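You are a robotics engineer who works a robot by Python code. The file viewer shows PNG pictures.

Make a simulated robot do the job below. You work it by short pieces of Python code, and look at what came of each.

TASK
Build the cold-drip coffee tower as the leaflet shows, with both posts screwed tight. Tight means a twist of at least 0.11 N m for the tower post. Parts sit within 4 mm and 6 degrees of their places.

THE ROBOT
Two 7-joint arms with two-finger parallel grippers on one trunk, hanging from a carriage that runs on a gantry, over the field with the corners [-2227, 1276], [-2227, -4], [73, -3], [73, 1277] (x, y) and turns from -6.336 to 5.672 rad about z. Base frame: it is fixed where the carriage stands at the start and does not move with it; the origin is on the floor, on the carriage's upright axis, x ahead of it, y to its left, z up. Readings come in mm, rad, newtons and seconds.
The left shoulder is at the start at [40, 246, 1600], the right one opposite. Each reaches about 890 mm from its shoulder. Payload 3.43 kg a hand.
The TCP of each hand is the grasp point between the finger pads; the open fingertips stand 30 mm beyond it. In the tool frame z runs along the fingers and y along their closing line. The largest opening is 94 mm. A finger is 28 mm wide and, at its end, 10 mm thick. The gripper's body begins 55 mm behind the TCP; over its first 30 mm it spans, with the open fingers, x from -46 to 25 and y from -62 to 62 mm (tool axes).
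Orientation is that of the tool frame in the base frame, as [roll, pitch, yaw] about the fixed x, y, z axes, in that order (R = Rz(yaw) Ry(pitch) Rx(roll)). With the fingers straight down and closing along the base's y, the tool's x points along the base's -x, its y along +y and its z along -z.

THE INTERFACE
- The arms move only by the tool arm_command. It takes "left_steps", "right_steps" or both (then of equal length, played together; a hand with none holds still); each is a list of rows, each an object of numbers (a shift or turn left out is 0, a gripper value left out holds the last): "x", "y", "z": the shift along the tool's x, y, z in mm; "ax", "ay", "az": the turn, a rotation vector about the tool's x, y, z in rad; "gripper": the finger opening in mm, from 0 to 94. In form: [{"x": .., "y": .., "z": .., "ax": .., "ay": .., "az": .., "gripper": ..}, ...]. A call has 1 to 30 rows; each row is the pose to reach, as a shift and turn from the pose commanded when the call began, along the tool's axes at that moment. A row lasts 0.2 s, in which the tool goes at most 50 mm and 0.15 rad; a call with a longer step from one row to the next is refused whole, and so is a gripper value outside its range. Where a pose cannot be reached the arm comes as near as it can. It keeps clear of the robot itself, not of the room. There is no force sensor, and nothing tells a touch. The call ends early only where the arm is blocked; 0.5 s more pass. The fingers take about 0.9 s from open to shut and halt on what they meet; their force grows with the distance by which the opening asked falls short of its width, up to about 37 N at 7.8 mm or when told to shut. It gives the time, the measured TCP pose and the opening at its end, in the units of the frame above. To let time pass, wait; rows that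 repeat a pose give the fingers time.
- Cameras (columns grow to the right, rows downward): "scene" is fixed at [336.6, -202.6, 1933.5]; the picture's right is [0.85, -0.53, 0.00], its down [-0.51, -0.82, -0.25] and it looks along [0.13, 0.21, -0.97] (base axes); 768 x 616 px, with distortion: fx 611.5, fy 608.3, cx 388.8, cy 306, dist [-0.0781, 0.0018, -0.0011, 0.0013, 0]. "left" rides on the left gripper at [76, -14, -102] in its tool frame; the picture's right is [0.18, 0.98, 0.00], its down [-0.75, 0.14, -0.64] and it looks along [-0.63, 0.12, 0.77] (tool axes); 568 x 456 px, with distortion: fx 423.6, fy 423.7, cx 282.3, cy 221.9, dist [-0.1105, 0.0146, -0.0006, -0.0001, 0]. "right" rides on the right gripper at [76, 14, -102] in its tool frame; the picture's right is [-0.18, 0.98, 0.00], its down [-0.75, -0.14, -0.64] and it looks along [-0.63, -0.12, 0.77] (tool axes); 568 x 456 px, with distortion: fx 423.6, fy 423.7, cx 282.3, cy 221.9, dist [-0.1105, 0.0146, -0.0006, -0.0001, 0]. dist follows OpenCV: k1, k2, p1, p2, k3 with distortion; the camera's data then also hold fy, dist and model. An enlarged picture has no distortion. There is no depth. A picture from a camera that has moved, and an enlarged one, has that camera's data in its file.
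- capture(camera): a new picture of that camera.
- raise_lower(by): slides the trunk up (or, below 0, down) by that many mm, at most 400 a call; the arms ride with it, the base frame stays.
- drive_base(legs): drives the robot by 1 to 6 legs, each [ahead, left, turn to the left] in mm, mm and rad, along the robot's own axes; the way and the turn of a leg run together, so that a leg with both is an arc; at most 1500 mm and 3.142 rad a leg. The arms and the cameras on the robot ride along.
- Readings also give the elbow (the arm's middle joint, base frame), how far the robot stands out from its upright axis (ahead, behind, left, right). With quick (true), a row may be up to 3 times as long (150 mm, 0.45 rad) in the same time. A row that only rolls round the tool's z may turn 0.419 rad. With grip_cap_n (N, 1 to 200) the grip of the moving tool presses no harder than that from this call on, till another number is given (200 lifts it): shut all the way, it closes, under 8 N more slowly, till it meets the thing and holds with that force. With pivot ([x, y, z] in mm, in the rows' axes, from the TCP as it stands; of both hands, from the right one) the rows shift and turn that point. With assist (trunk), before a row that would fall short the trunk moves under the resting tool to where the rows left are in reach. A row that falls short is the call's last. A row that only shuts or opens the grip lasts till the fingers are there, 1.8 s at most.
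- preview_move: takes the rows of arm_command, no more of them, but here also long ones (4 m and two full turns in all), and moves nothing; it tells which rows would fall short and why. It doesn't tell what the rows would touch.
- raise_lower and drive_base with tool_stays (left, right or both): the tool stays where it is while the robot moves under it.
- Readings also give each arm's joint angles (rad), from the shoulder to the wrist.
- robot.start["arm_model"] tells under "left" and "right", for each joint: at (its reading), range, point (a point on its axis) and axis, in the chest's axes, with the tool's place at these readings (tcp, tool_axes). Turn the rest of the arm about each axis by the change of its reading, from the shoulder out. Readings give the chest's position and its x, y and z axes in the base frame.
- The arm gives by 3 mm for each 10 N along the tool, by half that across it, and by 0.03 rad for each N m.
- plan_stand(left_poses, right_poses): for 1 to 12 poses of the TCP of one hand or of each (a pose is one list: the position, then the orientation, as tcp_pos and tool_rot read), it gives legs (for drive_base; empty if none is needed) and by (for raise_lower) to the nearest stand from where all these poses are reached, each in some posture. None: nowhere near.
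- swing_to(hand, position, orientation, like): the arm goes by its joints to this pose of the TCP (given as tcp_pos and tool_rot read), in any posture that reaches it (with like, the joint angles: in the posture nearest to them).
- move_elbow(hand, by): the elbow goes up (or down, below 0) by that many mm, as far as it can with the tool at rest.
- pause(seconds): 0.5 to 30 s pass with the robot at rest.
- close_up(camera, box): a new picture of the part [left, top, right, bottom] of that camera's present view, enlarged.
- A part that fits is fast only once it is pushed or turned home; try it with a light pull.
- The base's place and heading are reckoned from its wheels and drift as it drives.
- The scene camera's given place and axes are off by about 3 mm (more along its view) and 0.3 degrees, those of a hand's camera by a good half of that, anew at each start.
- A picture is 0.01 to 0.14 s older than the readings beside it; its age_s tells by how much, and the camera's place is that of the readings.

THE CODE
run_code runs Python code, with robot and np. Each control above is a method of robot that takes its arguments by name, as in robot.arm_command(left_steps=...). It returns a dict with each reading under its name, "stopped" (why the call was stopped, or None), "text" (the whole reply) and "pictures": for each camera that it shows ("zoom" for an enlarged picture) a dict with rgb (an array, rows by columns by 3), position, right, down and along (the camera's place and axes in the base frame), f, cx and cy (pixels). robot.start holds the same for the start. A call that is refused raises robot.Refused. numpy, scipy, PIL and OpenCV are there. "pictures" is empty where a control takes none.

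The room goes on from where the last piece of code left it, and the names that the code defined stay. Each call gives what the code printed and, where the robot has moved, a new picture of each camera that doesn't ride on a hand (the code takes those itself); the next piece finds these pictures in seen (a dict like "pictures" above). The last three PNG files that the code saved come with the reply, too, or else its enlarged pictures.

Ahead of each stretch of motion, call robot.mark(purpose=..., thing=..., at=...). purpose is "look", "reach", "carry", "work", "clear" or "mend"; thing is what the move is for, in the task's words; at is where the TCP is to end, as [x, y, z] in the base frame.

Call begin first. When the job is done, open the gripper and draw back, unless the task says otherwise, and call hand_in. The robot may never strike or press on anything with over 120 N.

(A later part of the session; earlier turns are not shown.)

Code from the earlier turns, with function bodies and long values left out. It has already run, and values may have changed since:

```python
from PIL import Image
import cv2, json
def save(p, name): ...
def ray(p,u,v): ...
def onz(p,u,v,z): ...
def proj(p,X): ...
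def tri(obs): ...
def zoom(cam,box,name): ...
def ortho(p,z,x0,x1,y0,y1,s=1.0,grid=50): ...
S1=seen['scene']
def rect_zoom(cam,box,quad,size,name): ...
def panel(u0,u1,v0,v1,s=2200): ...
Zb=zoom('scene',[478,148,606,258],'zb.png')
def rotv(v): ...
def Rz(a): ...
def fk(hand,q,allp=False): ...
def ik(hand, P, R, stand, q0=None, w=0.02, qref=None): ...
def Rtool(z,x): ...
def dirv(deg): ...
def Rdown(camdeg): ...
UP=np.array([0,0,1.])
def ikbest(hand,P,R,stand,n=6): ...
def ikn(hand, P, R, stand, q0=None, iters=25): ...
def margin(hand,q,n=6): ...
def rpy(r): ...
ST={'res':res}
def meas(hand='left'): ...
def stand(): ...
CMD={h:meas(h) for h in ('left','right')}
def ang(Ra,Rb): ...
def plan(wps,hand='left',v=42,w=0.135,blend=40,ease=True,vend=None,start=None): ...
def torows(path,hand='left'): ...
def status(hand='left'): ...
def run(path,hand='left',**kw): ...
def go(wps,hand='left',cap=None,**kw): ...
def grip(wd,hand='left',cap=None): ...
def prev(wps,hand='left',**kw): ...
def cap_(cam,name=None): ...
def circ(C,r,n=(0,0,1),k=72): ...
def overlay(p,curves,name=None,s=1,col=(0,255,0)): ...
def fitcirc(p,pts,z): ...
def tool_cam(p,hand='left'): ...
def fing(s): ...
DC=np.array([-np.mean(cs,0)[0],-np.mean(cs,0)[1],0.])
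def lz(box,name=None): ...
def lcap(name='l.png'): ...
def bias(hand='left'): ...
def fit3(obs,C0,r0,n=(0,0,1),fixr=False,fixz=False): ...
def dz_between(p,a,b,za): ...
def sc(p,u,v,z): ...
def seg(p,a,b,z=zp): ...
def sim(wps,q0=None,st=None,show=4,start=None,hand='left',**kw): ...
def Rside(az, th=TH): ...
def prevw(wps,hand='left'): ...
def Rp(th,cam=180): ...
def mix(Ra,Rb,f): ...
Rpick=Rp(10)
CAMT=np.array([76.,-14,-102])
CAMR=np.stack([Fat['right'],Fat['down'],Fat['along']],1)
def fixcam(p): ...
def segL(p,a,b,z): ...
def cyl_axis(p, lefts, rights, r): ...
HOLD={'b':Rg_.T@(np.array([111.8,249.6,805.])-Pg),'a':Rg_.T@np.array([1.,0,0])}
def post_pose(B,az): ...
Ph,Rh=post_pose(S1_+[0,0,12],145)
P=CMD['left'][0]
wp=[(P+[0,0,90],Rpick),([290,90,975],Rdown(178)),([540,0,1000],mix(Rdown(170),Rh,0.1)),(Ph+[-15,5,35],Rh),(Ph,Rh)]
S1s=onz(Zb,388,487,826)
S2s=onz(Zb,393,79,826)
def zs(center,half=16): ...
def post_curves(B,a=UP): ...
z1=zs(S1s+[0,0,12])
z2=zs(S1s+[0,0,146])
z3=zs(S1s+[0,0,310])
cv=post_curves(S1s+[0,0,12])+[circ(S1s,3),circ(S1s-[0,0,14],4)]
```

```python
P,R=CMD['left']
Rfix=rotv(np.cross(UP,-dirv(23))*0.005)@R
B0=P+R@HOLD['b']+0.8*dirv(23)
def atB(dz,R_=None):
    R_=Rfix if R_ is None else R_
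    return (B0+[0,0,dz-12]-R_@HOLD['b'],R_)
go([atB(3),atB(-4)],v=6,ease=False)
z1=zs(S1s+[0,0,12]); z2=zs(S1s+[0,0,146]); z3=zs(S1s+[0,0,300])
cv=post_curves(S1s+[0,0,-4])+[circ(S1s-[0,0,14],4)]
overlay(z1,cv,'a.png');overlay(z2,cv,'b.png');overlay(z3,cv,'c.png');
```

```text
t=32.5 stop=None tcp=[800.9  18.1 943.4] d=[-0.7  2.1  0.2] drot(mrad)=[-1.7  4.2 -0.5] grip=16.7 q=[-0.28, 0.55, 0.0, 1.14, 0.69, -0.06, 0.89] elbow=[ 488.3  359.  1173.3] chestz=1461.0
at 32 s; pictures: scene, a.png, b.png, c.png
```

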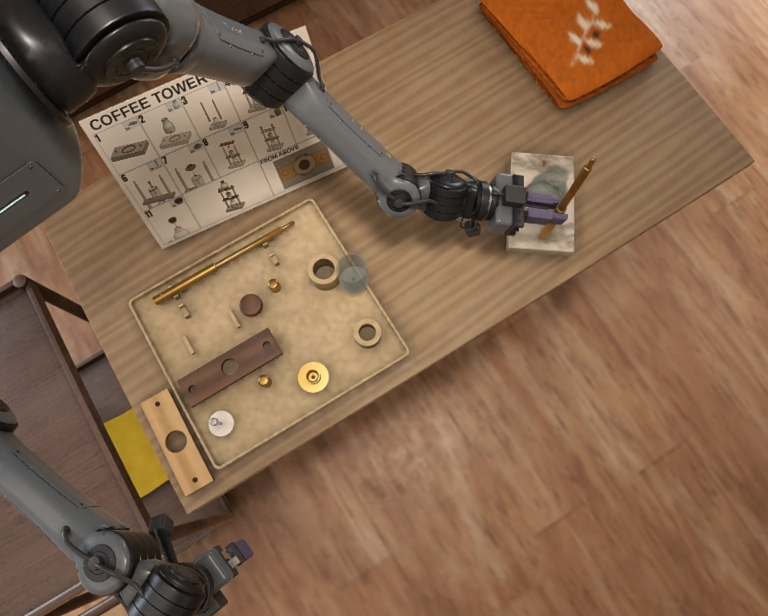

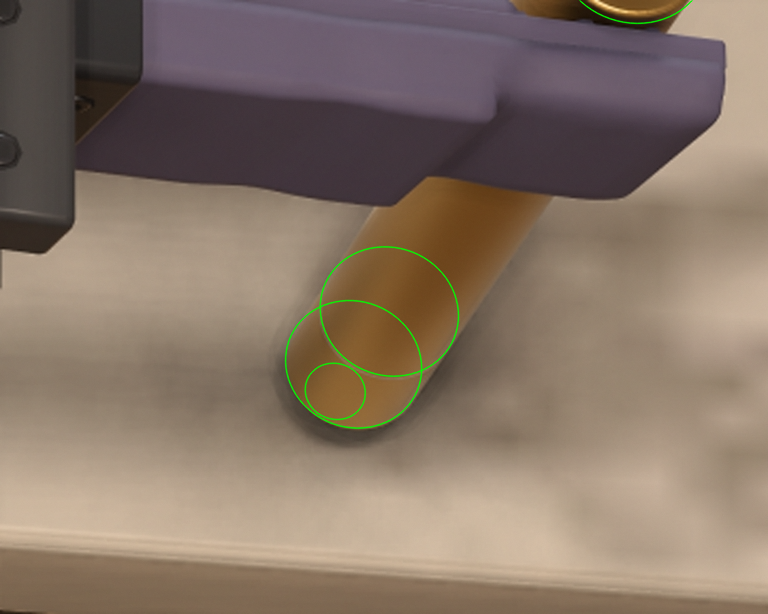

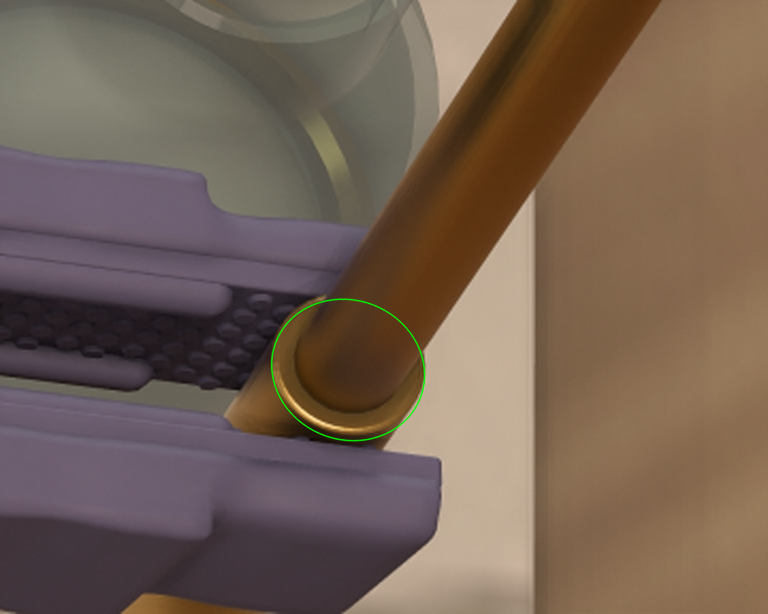

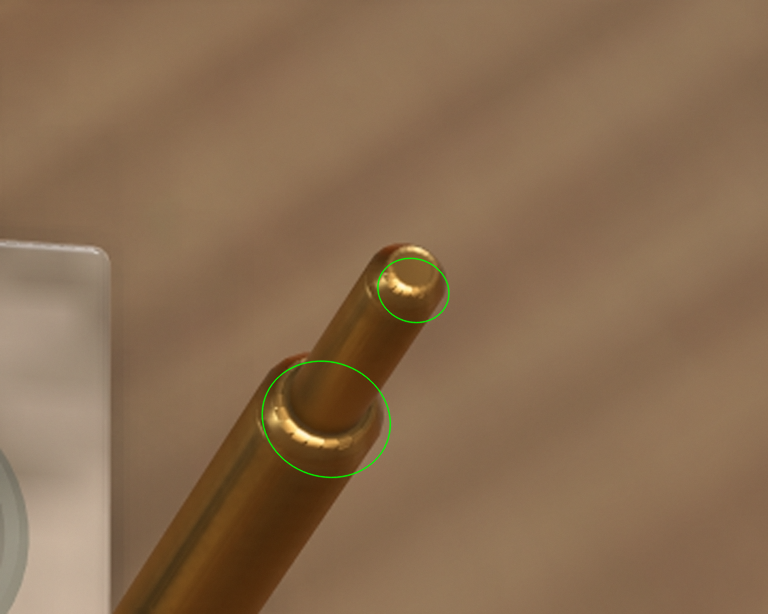

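```python
go([atB(-10)],v=3,ease=False)
z1=zs(S1s+[0,0,12]); z2=zs(S1s+[0,0,146])
cv=post_curves(S1s+[0,0,-10])+[circ(S1s-[0,0,14],4)]
overlay(z1,cv,'a.png');overlay(z2,cv,'b.png'); Lp6=lz([190,120,390,290],'c.png'); print(Lp6['pose'][0]-CMD['left'][0])
```

```text
t=33.2 stop=None tcp=[802.3  18.2 936.1] d=[ 0.7  2.2 -1.1] drot(mrad)=[1.1 7.1 1.4] grip=16.7 q=[-0.27, 0.54, 0.0, 1.12, 0.68, -0.04, 0.89] elbow=[ 483.3  359.2 1174.6] chestz=1460.9
[ 1.1  1.7 -0.6]
at 33 s; pictures: scene, a.png, b.png, c.png
```

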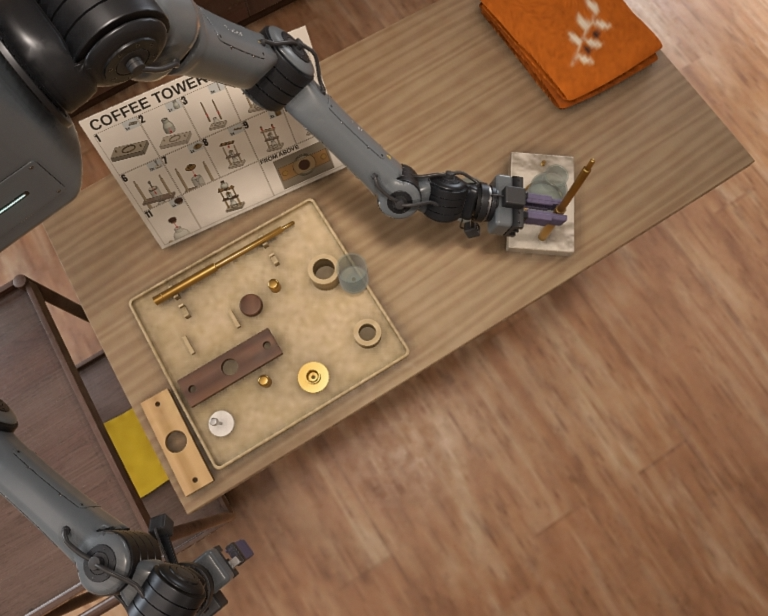

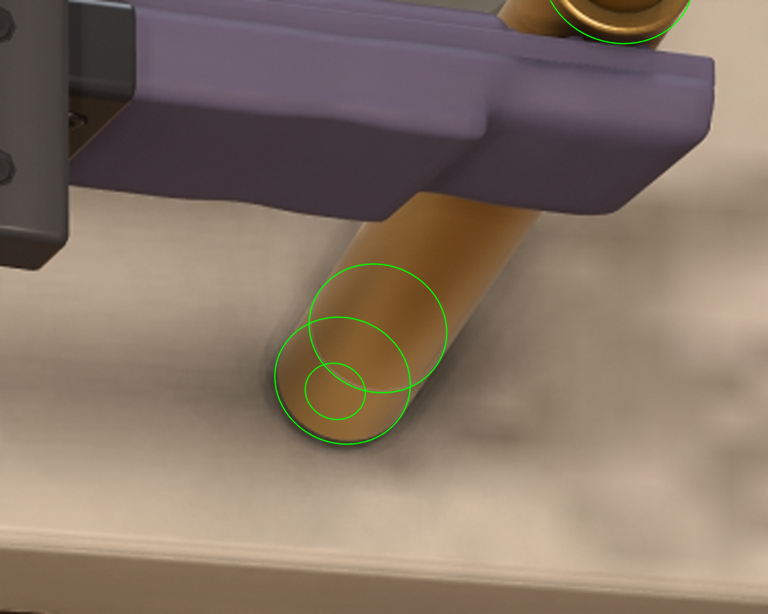

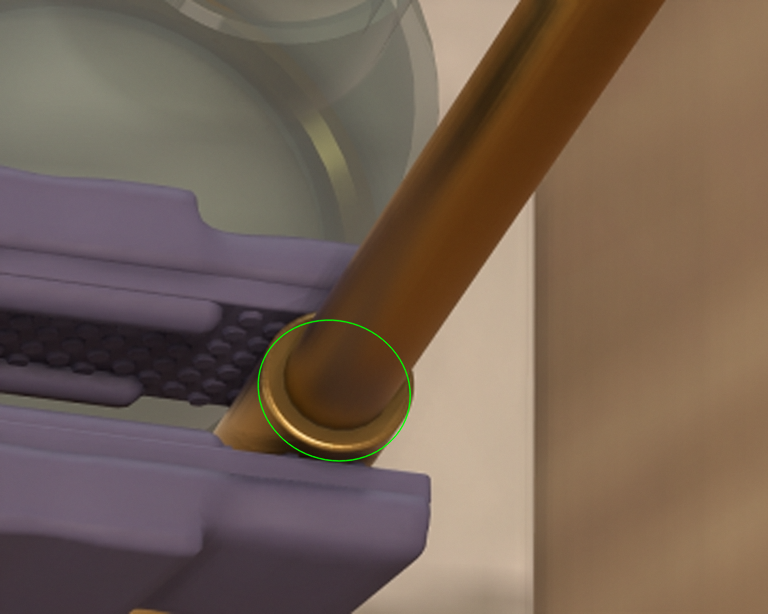

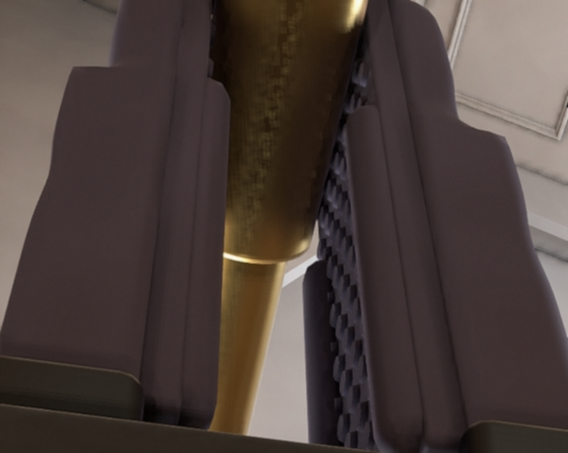

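```python
go([atB(-13)],v=3,ease=False)
z1=zs(S1s+[0,0,12]); z2=zs(S1s+[0,0,146]); z3=zs(S1s+[0,0,300])
cv=post_curves(S1s+[0,0,-10])+[circ(S1s-[0,0,14],4)]
overlay(z1,cv,'a.png');overlay(z2,cv,'b.png');overlay(z3,cv,'c.png'); Lp6=lz([190,120,390,290]); print(Lp6['pose'][0]-CMD['left'][0])
```

```text
t=33.5 stop=None tcp=[802.3  18.1 936.1] d=[0.7 2.1 1.9] drot(mrad)=[0.9 6.  2.4] grip=16.7 q=[-0.27, 0.54, 0.0, 1.12, 0.68, -0.04, 0.89] elbow=[ 485.3  356.3 1170.8] chestz=1461.2
[1.1 1.7 2.5]
at 34 s; pictures: scene, a.png, b.png, c.png
```

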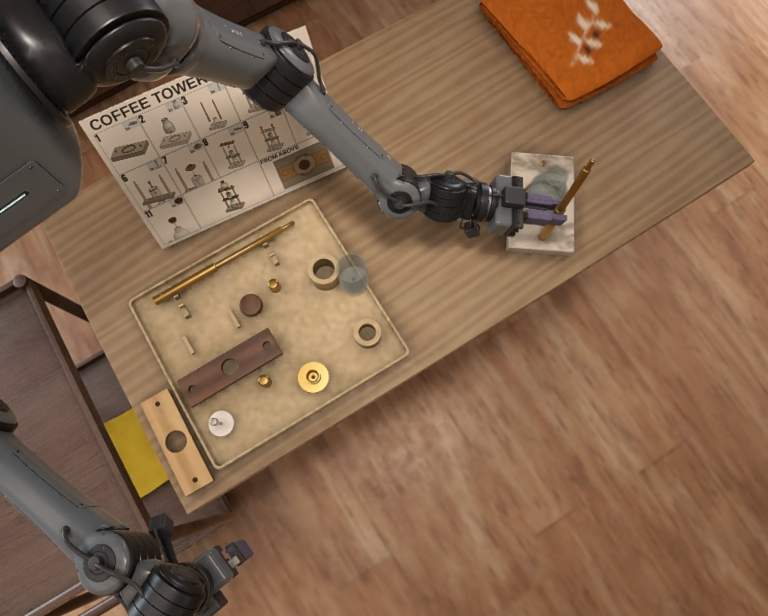

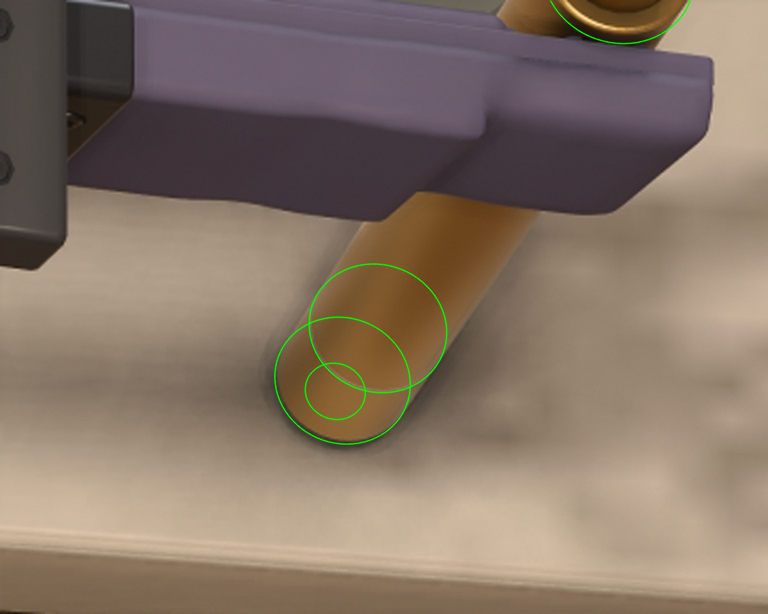

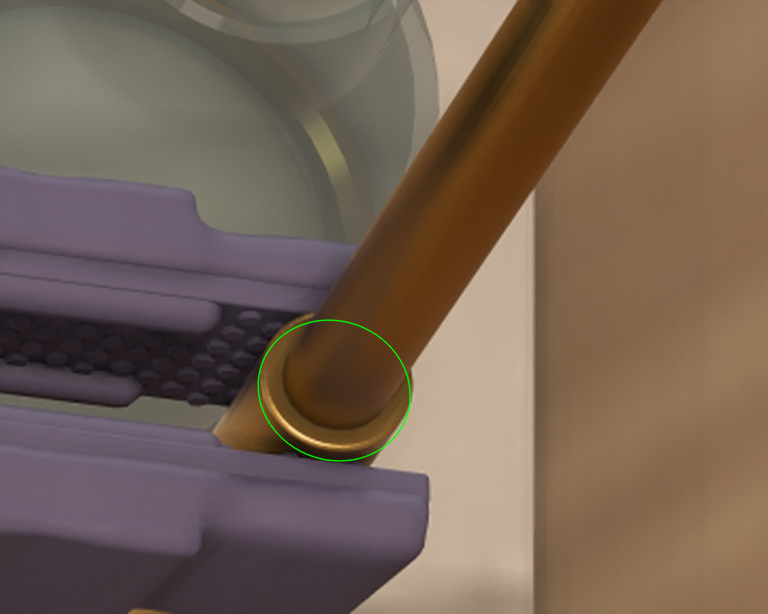

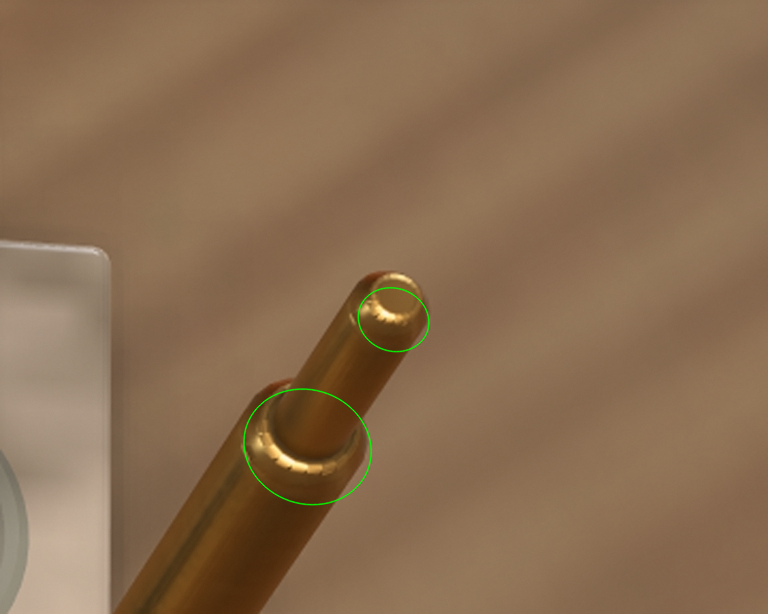

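```python
robot.mark(purpose='clear', thing='tower post', at=[802,18,936])
p_,r_=atB(-11)
run([(p_,r_,26)]*4)
z1=zs(S1s+[0,0,12]); z2=zs(S1s+[0,0,146]); z3=zs(S1s+[0,0,300])
overlay(z2,cv,'b.png');overlay(z3,cv,'c.png'); L11=lcap()
```

```text
t=34.4 stop=None tcp=[801.7  17.3 936. ] d=[ 0.1  1.3 -0.2] drot(mrad)=[-3.   0.2  1.4] grip=26.2 q=[-0.26, 0.54, -0.0, 1.1, 0.69, -0.03, 0.89] elbow=[ 482.3  353.1 1170.6] chestz=1460.9
at 34 s; pictures: scene, b.png, c.png, l.png
```

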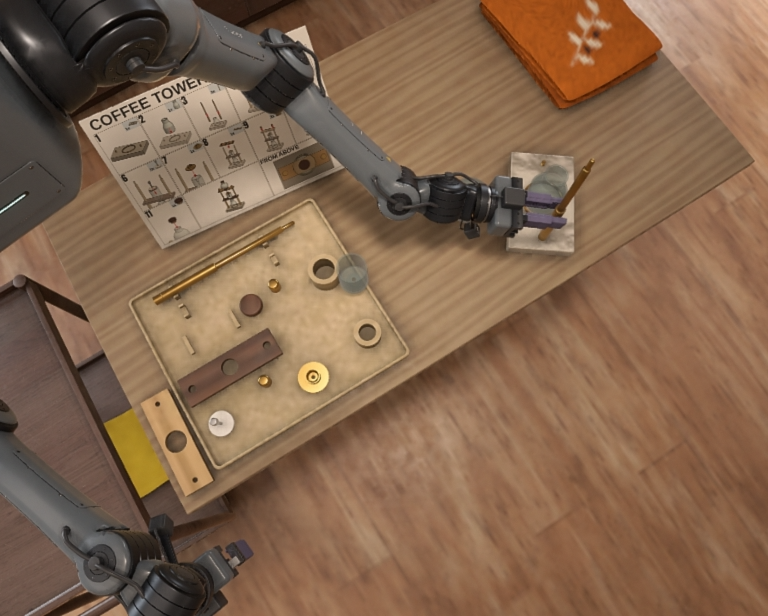

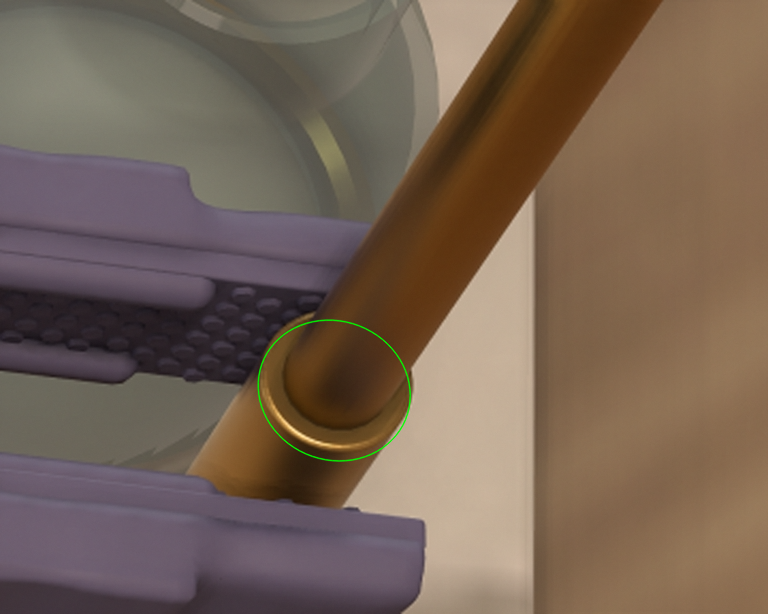

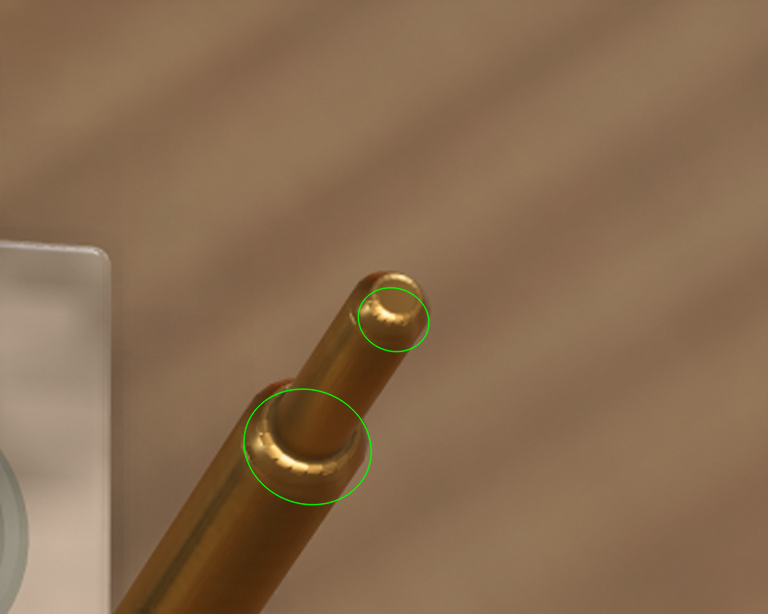

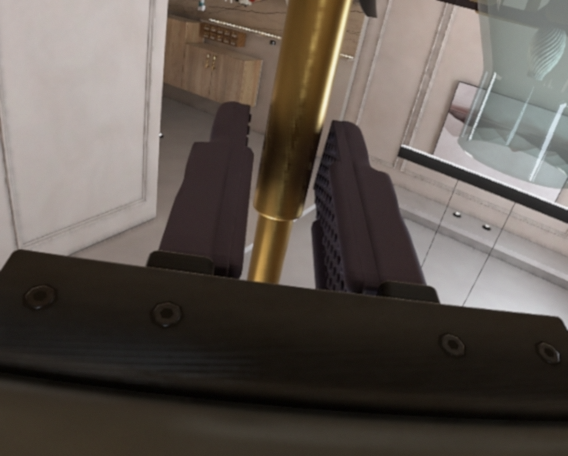

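```python
robot.mark(purpose='reach', thing='tower post', at=[817,5,1090])
AX1=np.array([817.3,5.0,0])
def up_path(AX,az):
    return [(AX+[0,0,1060]+22*dirv(az),Rside(az,np.radians(36)),44),(AX+[0,0,1105]+10*dirv(az),Rside(az,np.radians(62)),44),(AX+[0,0,1110],Rdown(az),36)]
wp=up_path(AX1,145)
prev(wp,blend=20); q=sim(wp,blend=20)
for P_,R_,g in plan(wp,blend=20): print(R_.T@(AX1+[0,0,1127]-P_), end=' ')
```

```text
12 rows; every row is in reach
0 [801.3  16.2 953.9] 0.0 [-0.34, 0.59, 0.03, 1.25, 0.63, -0.16, 0.89] elb [ 495.9  376.  1185.4] wr [650.  122.  998.9]
4 [ 802.2   15.6 1073.2] 0.0 [-0.54, 0.75, 0.6, 1.75, -0.46, -0.83, 1.31] elb [ 545.9  417.8 1245.4] wr [ 689.5   94.5 1204.2]
8 [ 812.5    8.4 1107.1] 0.0 [-0.15, 1.23, 0.3, 1.34, -1.35, -0.49, 2.0] elb [ 638.3  314.1 1354.7] wr [ 768.4   39.2 1289.3]
11 [ 817.3    5.  1110. ] 0.0 [1.12, 1.34, -1.26, 0.95, -1.41, -0.0, 2.0] elb [ 648.8  229.9 1423.8] wr [ 817.3    5.  1300. ]
[-172.8    0.3  -21.9] [-135.6    0.2  -30.6] [-99.6   0.1 -30.3] [-68.7  -0.  -23.6] [-51.7   0.  -23.7] [-37.4   0.  -22.4] [-24.5   0.  -17.8] [-16.5  -0.  -16. ] [-11.3   0.  -17.5] [ -6.1  -0.  -17.9] [ -1.7   0.  -17.4] [  0.   0. -17.]
at 34 s; pictures: scene
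```

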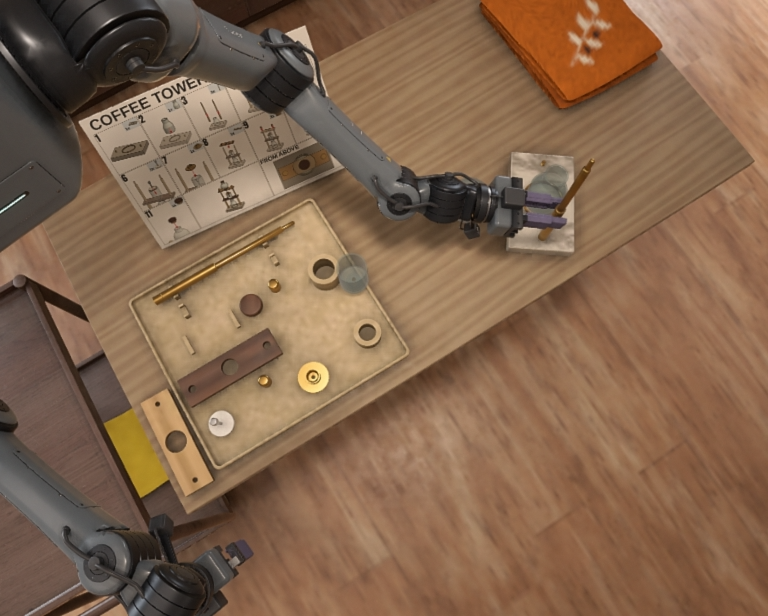

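```python
go(wp,blend=20)
L12=lcap(); Lt1=lz([200,0,400,290],'a.png')
z3=zs(S1s+[0,0,280],30); overlay(z3,cv,'c.png');
```

```text
t=37.6 stop=None tcp=[ 817.8    7.5 1109.7] d=[ 0.5  2.5 -0.3] drot(mrad)=[-4.3  1.8  1.3] grip=36.1 q=[0.94, 1.33, -0.98, 0.93, -1.47, -0.09, 1.97] elbow=[ 647.8  234.1 1409.5] chestz=1458.0
at 38 s; pictures: scene, l.png, a.png, c.png
```

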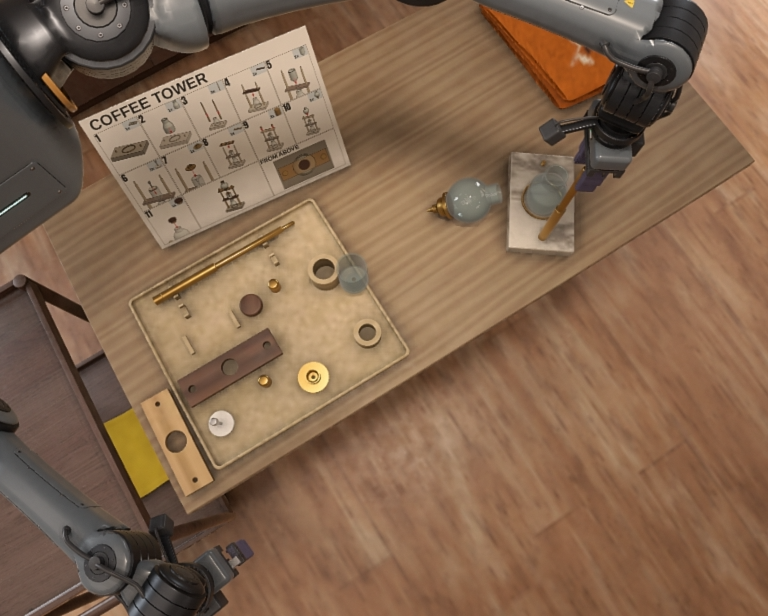

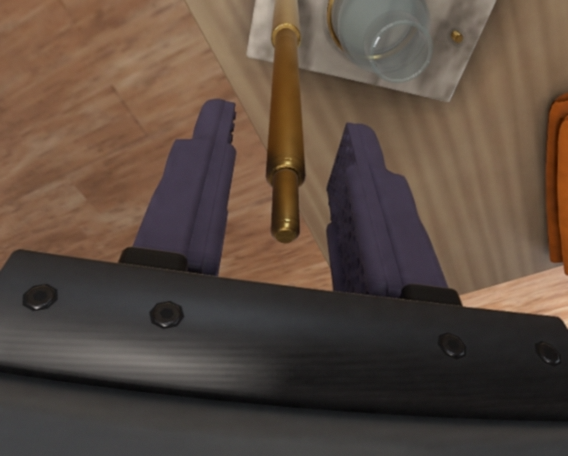

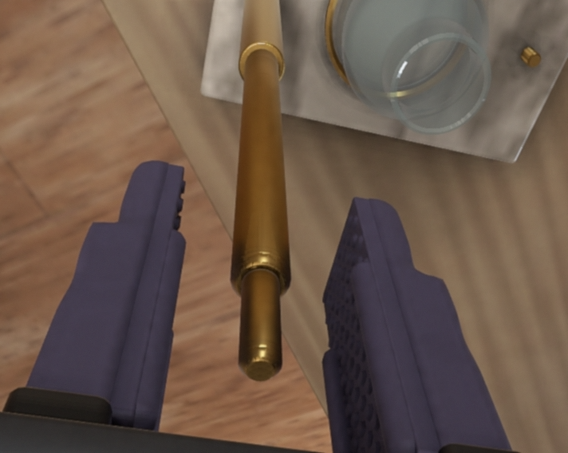

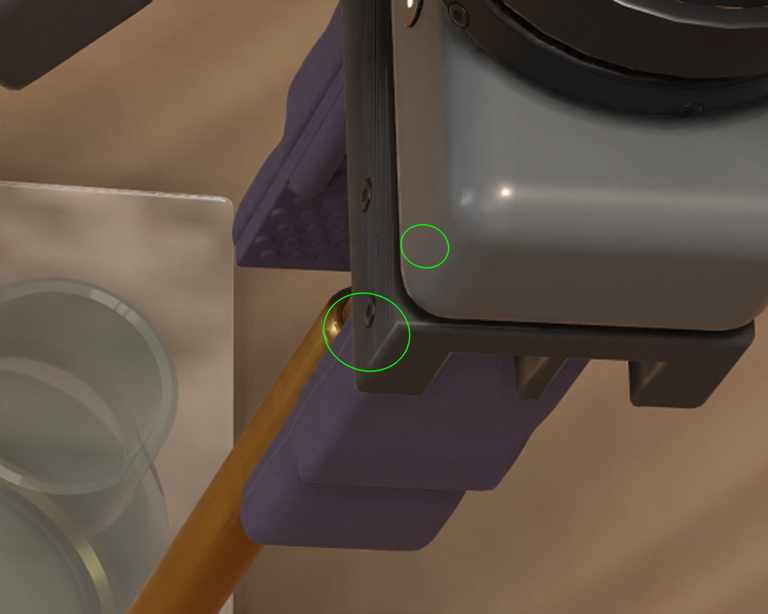

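```python
Lt2=lz([226,150,346,250],'a.png'); Lt3=lz([240,0,335,76],'b.png'); Lt4=lz([410,0,505,76],'c.png')
```

```text
at 38 s; pictures: a.png, b.png, c.png
```

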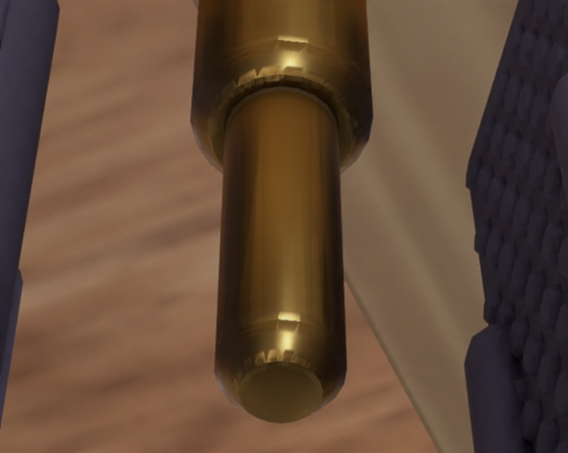

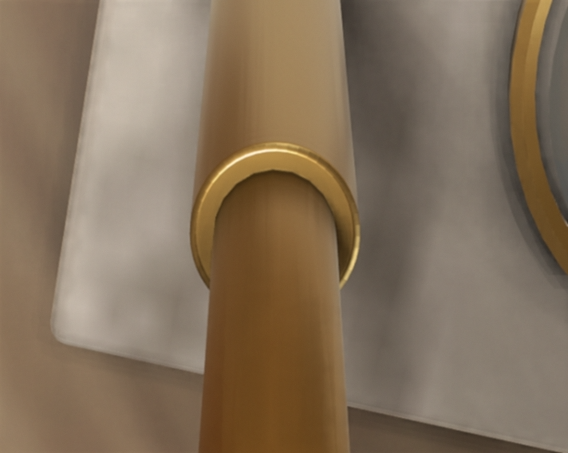

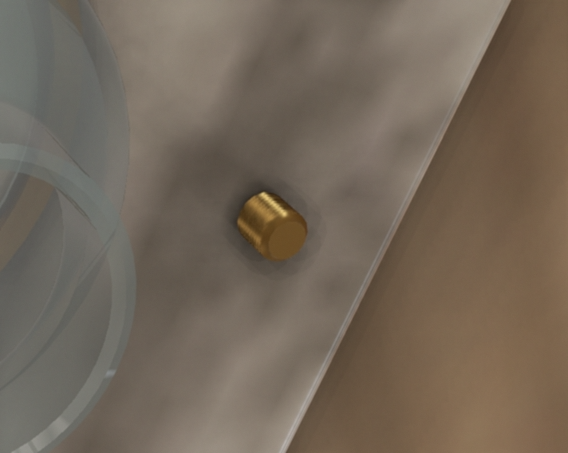

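```python
def roll(total,P1=None,g=None,step=0.41,hand='left',cap=None):
    """turn about the tool's z by total (positive = clockwise from above), optionally shifting to P1"""
    P0,R0_=CMD[hand]; n=int(np.ceil(abs(total)/step)); P1=P0 if P1 is None else np.array(P1,float)
    path=[(P0+(P1-P0)*(i+1)/n,R0_@rotv([0,0,total*(i+1)/n]),g) for i in range(n)]
    rows=torows(path,hand)
    return path,rows
path,rows=roll(-0.92,g=36); print(rows[-1])
run(path)
Lt5=lz([226,150,346,250],'a.png'); Lt6=lz([240,0,335,76],'b.png')
for z in (1125,1127,1129): print(z,onz(Lt2,281,392,z), fitcirc(Lt3,[(191,228),(215,170),(277,142),(340,175),(361,232),(352,270),(198,268)],z-177))
```

```text
{'x': 0.0, 'y': 0.0, 'z': 0.0, 'ax': 4.870819275626673e-34, 'ay': -1.344472757910458e-33, 'az': -0.9200000000000002, 'gripper': 36.0}
t=38.7 stop=None tcp=[ 817.1    6.8 1109.8] d=[-0.2  1.8 -0.2] drot(mrad)=[2.2 1.7 7.5] grip=36.1 q=[0.92, 1.32, -0.94, 0.92, -1.48, -0.12, 2.88] elbow=[ 647.2  232.6 1407.4] chestz=1458.9
1125 [ 819.7    6.  1125. ] (array([817.4,   7.4, 948. ]), 9.07, 0.1)
1127 [ 818.1    6.7 1127. ] (array([816.8,   7.6, 950. ]), 9.01, 0.09)
1129 [ 816.5    7.5 1129. ] (array([816.3,   7.9, 952. ]), 8.94, 0.09)
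at 39 s; pictures: scene, a.png, b.png
```

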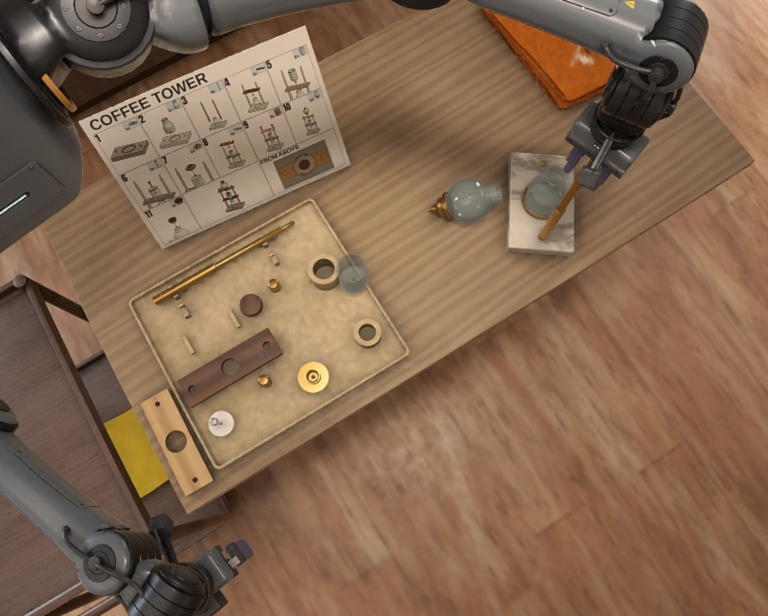

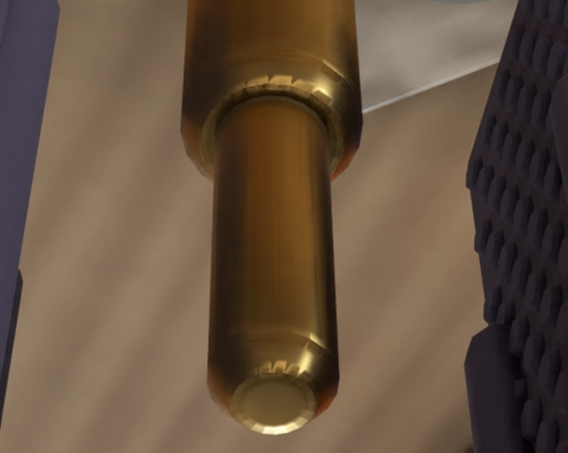

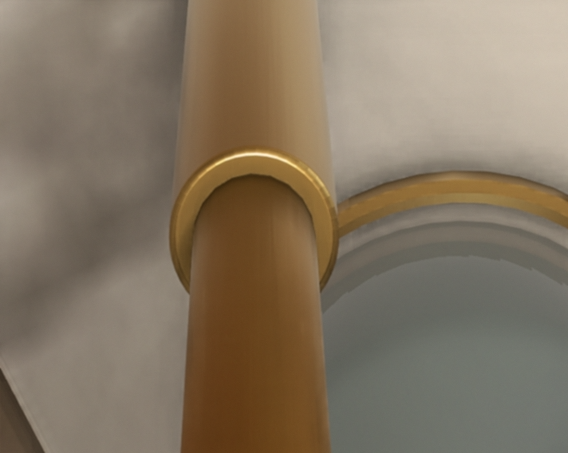

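```python
def intool(p):
    q=dict(p); q['position']=CAMT+DC; q['right'],q['down'],q['along']=CAMR.T; return q
for z in (-15,-17,-19):
    t1=onz(intool(Lt2),281,392,z); t2=onz(intool(Lt5),273,404,z)
    print(z,np.round(t1,2).tolist(),np.round(t2,2).tolist(),np.round(Rz(0.92)@t1,2).tolist())
print(tri([(Lt2,281,392),(Lt5,273,404)]))
print(fitcirc(intool(Lt3),[(191,228),(215,170),(277,142),(340,175),(361,232),(352,270),(198,268)],159.5), fitcirc(intool(Lt6),[(169,235),(190,180),(253,148),(315,178),(339,235),(332,272),(177,275)],159.5))
print(cyl_axis(intool(Lt5),[(213,180),(207,380)],[(331,180),(340,380)],4.0))
```

```text
-15 [-2.05, 0.07, -15.0] [-3.12, -0.23, -15.0] [-1.3, -1.59, -15.0]
-17 [-0.29, -0.28, -17.0] [-1.33, -0.57, -17.0] [0.05, -0.4, -17.0]
-19 [1.48, -0.63, -19.0] [0.46, -0.92, -19.0] [1.4, 0.79, -19.0]
(array([ 819. ,    6.5, 1126.5]), [0.4, 0.4])
(array([  0.6,   1.2, 159.5]), 8.96, 0.1) (array([ -0.4,  -1. , 159.5]), 8.97, 0.11)
(array([ -3.1,  -0. , -99.3]), array([ 0., -0.,  1.]))
at 39 s; pictures: none, as the robot has not moved
```

```python
def rollrun(total,dz=0,g=None,step=0.41,cap=None,lead=0):
    P0,R0_=CMD['left']; n=int(np.ceil(abs(total)/step))
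    rows=[dict(z=dz*(i+1)/n,az=total*(i+1)/n) for i in range(n)]
    rows=[dict() for _ in range(lead)]+rows
    if g is not None:
        for r_ in rows: r_['gripper']=g
    r=robot.arm_command(left_steps=rows,**({} if cap is None else {'grip_cap_n':cap})); ST['res']=r
    CMD['left']=(P0+R0_[:,2]*dz,R0_@rotv([0,0,total])); status()
    if r['stopped']: print(r['text']); raise RuntimeError('stopped')
P,R=CMD['left']
go([(P+R@np.array([-0.6,-0.5,14]),R,24)],v=10,ease=False)
grip(0,cap=25)
T0=lz([226,170,346,290],'a.png'); W0=lcap('w0.png')
robot.mark(purpose='work', thing='tower post', at=[817,6,1093])
rollrun(2.87,dz=1.6)
T1=lz([226,170,346,290],'b.png'); W1=lcap()
```

```text
t=39.6 stop=None tcp=[ 818.4    5.3 1095.7] d=[ 0.4  0.6 -0.3] drot(mrad)=[ 3.1  2.  -4.5] grip=24.4 q=[0.9, 1.3, -0.95, 0.89, -1.45, -0.11, 2.86] elbow=[ 647.6  227.7 1400.5] chestz=1458.9
t=40.8 stop=None tcp=[ 818.4    5.7 1095.8] d=[ 0.4  1.  -0.2] drot(mrad)=[ 3.1  2.  -4.5] grip=12.7 q=[0.9, 1.31, -0.95, 0.9, -1.45, -0.11, 2.86] elbow=[ 645.8  229.6 1400. ] chestz=1458.9
t=43.1 stop=None tcp=[ 818.9    7.8 1095.6] d=[0.9 3.1 1.2] drot(mrad)=[ 0.5  0.3 -2.7] grip=12.7 q=[1.07, 1.33, -1.23, 0.93, -1.38, -0.0, 0.04] elbow=[ 650.7  229.3 1419.1] chestz=1460.1
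at 43 s; pictures: scene, w0.png, b.png, l.png
```

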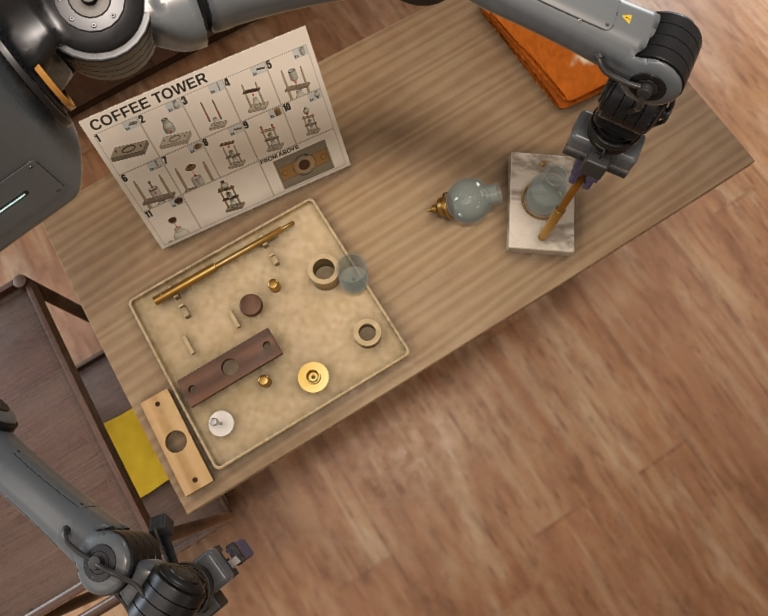

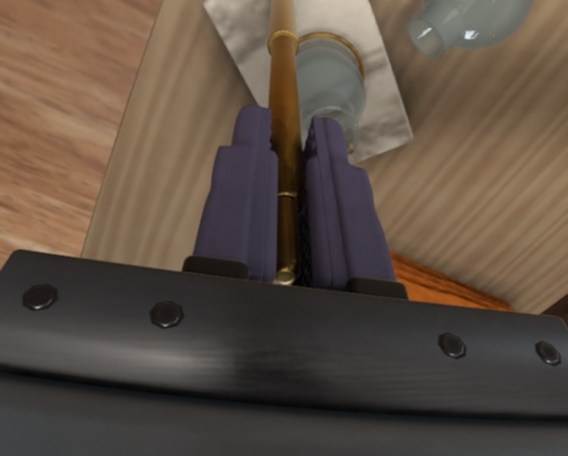

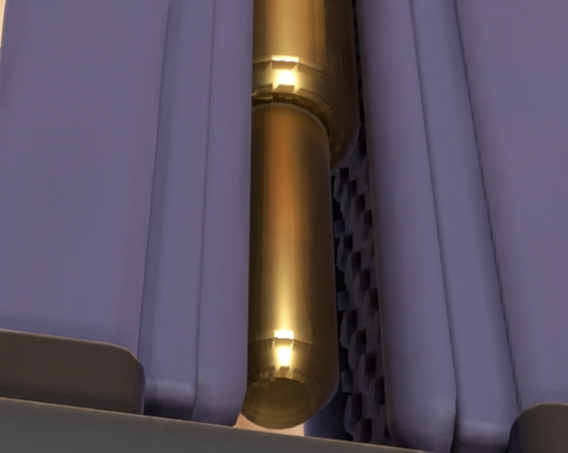

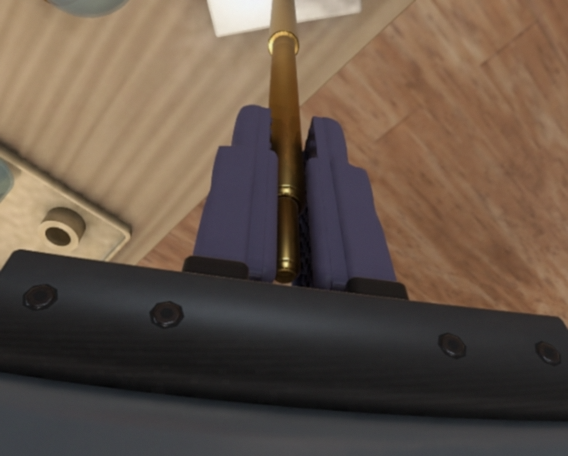

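```python
Image.fromarray(np.hstack([T0['rgb'][:,170:420],T1['rgb'][:,170:420]])).save('a.png')
def strip(Ss,dz,name='b.png'):
    za=zs(Ss+[0,0,12]); zb=zs(Ss+[0,0,146]); cv=post_curves(Ss+[0,0,dz])
    ia=overlay(za,[c[::1] for c in cv[:1]]); ib=overlay(zb,cv[2:3])
    Image.fromarray(np.hstack([ia[250:520,230:500],ib[250:520,230:500]])).resize((1080,540),Image.BICUBIC).save(name); return za,zb
za1,zb1=strip(S1s,-10)
def basecheck(name='c.png'):
    z=robot.close_up(camera='scene',box=[478,148,606,258])['pictures']['zoom']
    a=cv2.cvtColor(Zb['rgb'],cv2.COLOR_RGB2GRAY).astype(np.float32); b=cv2.cvtColor(z['rgb'],cv2.COLOR_RGB2GRAY).astype(np.float32)
    out=[]
    for (u,v) in ((195,560),(548,580),(215,40),(550,55)):
        t=a[v-22:v+22,u-22:u+22]; s=b[max(v-32,0):v+32,u-32:u+32]; m=cv2.matchTemplate(s,t,cv2.TM_CCOEFF_NORMED); i=np.unravel_index(m.argmax(),m.shape)
        def sub(l,c,r): return 0.5*(l-r)/(l-2*c+r)
        try: dy=sub(m[i[0]-1,i[1]],m[i],m[i[0]+1,i[1]]); dx=sub(m[i[0],i[1]-1],m[i],m[i[0],i[1]+1])
        except Exception: dx=dy=0
        out.append((round(float(i[1]+dx-10),1),round(float(i[0]+dy-10),1),round(float(m.max()),2)))
    print('base corner shifts px (0.4 mm each):',out)
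    if name: save(z,name)
basecheck()
```

```text
base corner shifts px (0.4 mm each): [(-0.3, 0.0, 1.0), (-0.2, 0.3, 0.99), (0.0, -0.1, 0.97), (-5.7, -0.0, 0.73)]
at 43 s; pictures: a.png, b.png, c.png
```

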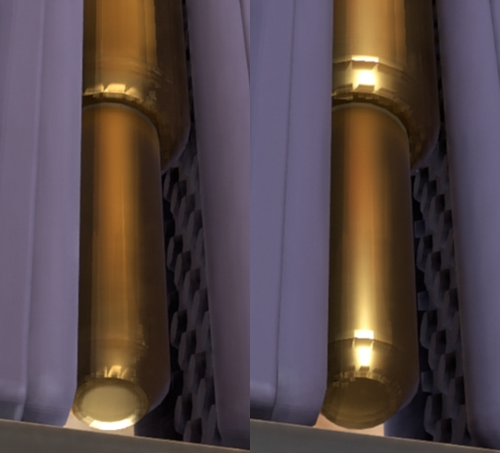

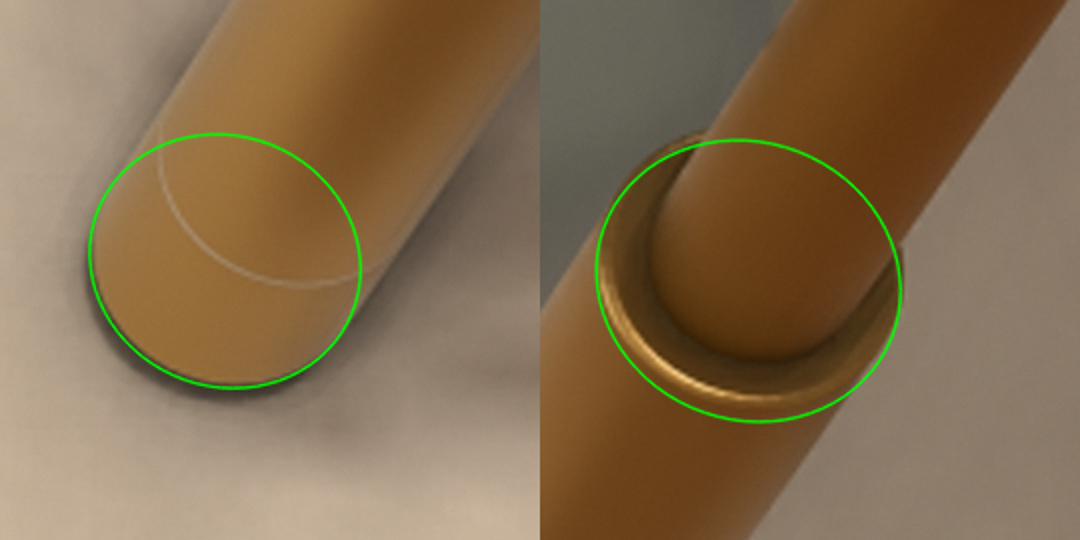

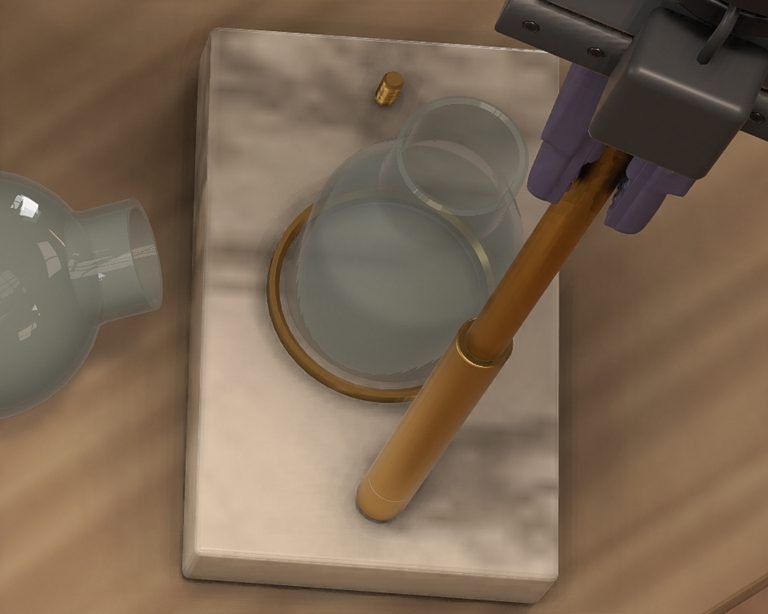

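```python
rollrun(2.87,dz=1.2)
T2=lz([226,170,346,290]); W2=lcap()
Image.fromarray(np.hstack([T0['rgb'][:,170:420],T1['rgb'][:,170:420],T2['rgb'][:,170:420]])).save('a.png')
za2,zb2=strip(S1s,-10); basecheck(None)
print([np.round(w['pose'][0],1).tolist() for w in (W0,W1,W2)])
def shift(za,zb,c,h=50,s=25):
    a=cv2.cvtColor(za['rgb'],cv2.COLOR_RGB2GRAY).astype(np.float32); b=cv2.cvtColor(zb['rgb'],cv2.COLOR_RGB2GRAY).astype(np.float32); u,v=c
    m=cv2.matchTemplate(b[v-h-s:v+h+s,u-h-s:u+h+s],a[v-h:v+h,u-h:u+h],cv2.TM_CCOEFF_NORMED); i=np.unravel_index(m.argmax(),m.shape)
    def sub(l,c,r): return 0.5*(l-r)/(l-2*c+r)
    try: dy=sub(m[i[0]-1,i[1]],m[i],m[i[0]+1,i[1]]); dx=sub(m[i[0],i[1]-1],m[i],m[i[0],i[1]+1])
    except Exception: dx=dy=0
    return round(float(i[1]+dx-s),1),round(float(i[0]+dy-s),1),round(float(m.max()),2)
print('step',shift(z2,zb1,(325,415)),shift(z2,zb2,(325,415)),'bottom',shift(z1,za1,(330,400)),shift(z1,za2,(330,400)), 'px per mm down', proj(z2,S1s+[0,0,123])-proj(z2,S1s+[0,0,124]))
```

```text
t=45.1 stop=None tcp=[ 817.8    6.7 1094.8] d=[-0.2  2.   1.6] drot(mrad)=[ 1.1 -0.2 -3.7] grip=12.7 q=[1.29, 1.35, -1.56, 0.97, -1.32, 0.1, -2.78] elbow=[ 648.1  226.5 1430.2] chestz=1457.4
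base corner shifts px (0.4 mm each): [(-0.2, 0.1, 1.0), (-0.1, 0.2, 0.99), (0.0, -0.1, 0.97), (10.0, 2.0, 0.11)]
[[818.7, 5.8, 1096.1], [818.9, 8.1, 1095.9], [819.0, 5.9, 1095.1]]
step (-1.1, 3.1, 0.75) (-2.1, 4.2, 0.86) bottom (-1.1, 1.1, 0.69) (-2.1, 2.2, 0.68) px per mm down [-2.3  3.4]
at 45 s; pictures: scene, l.png, a.png, b.png
```

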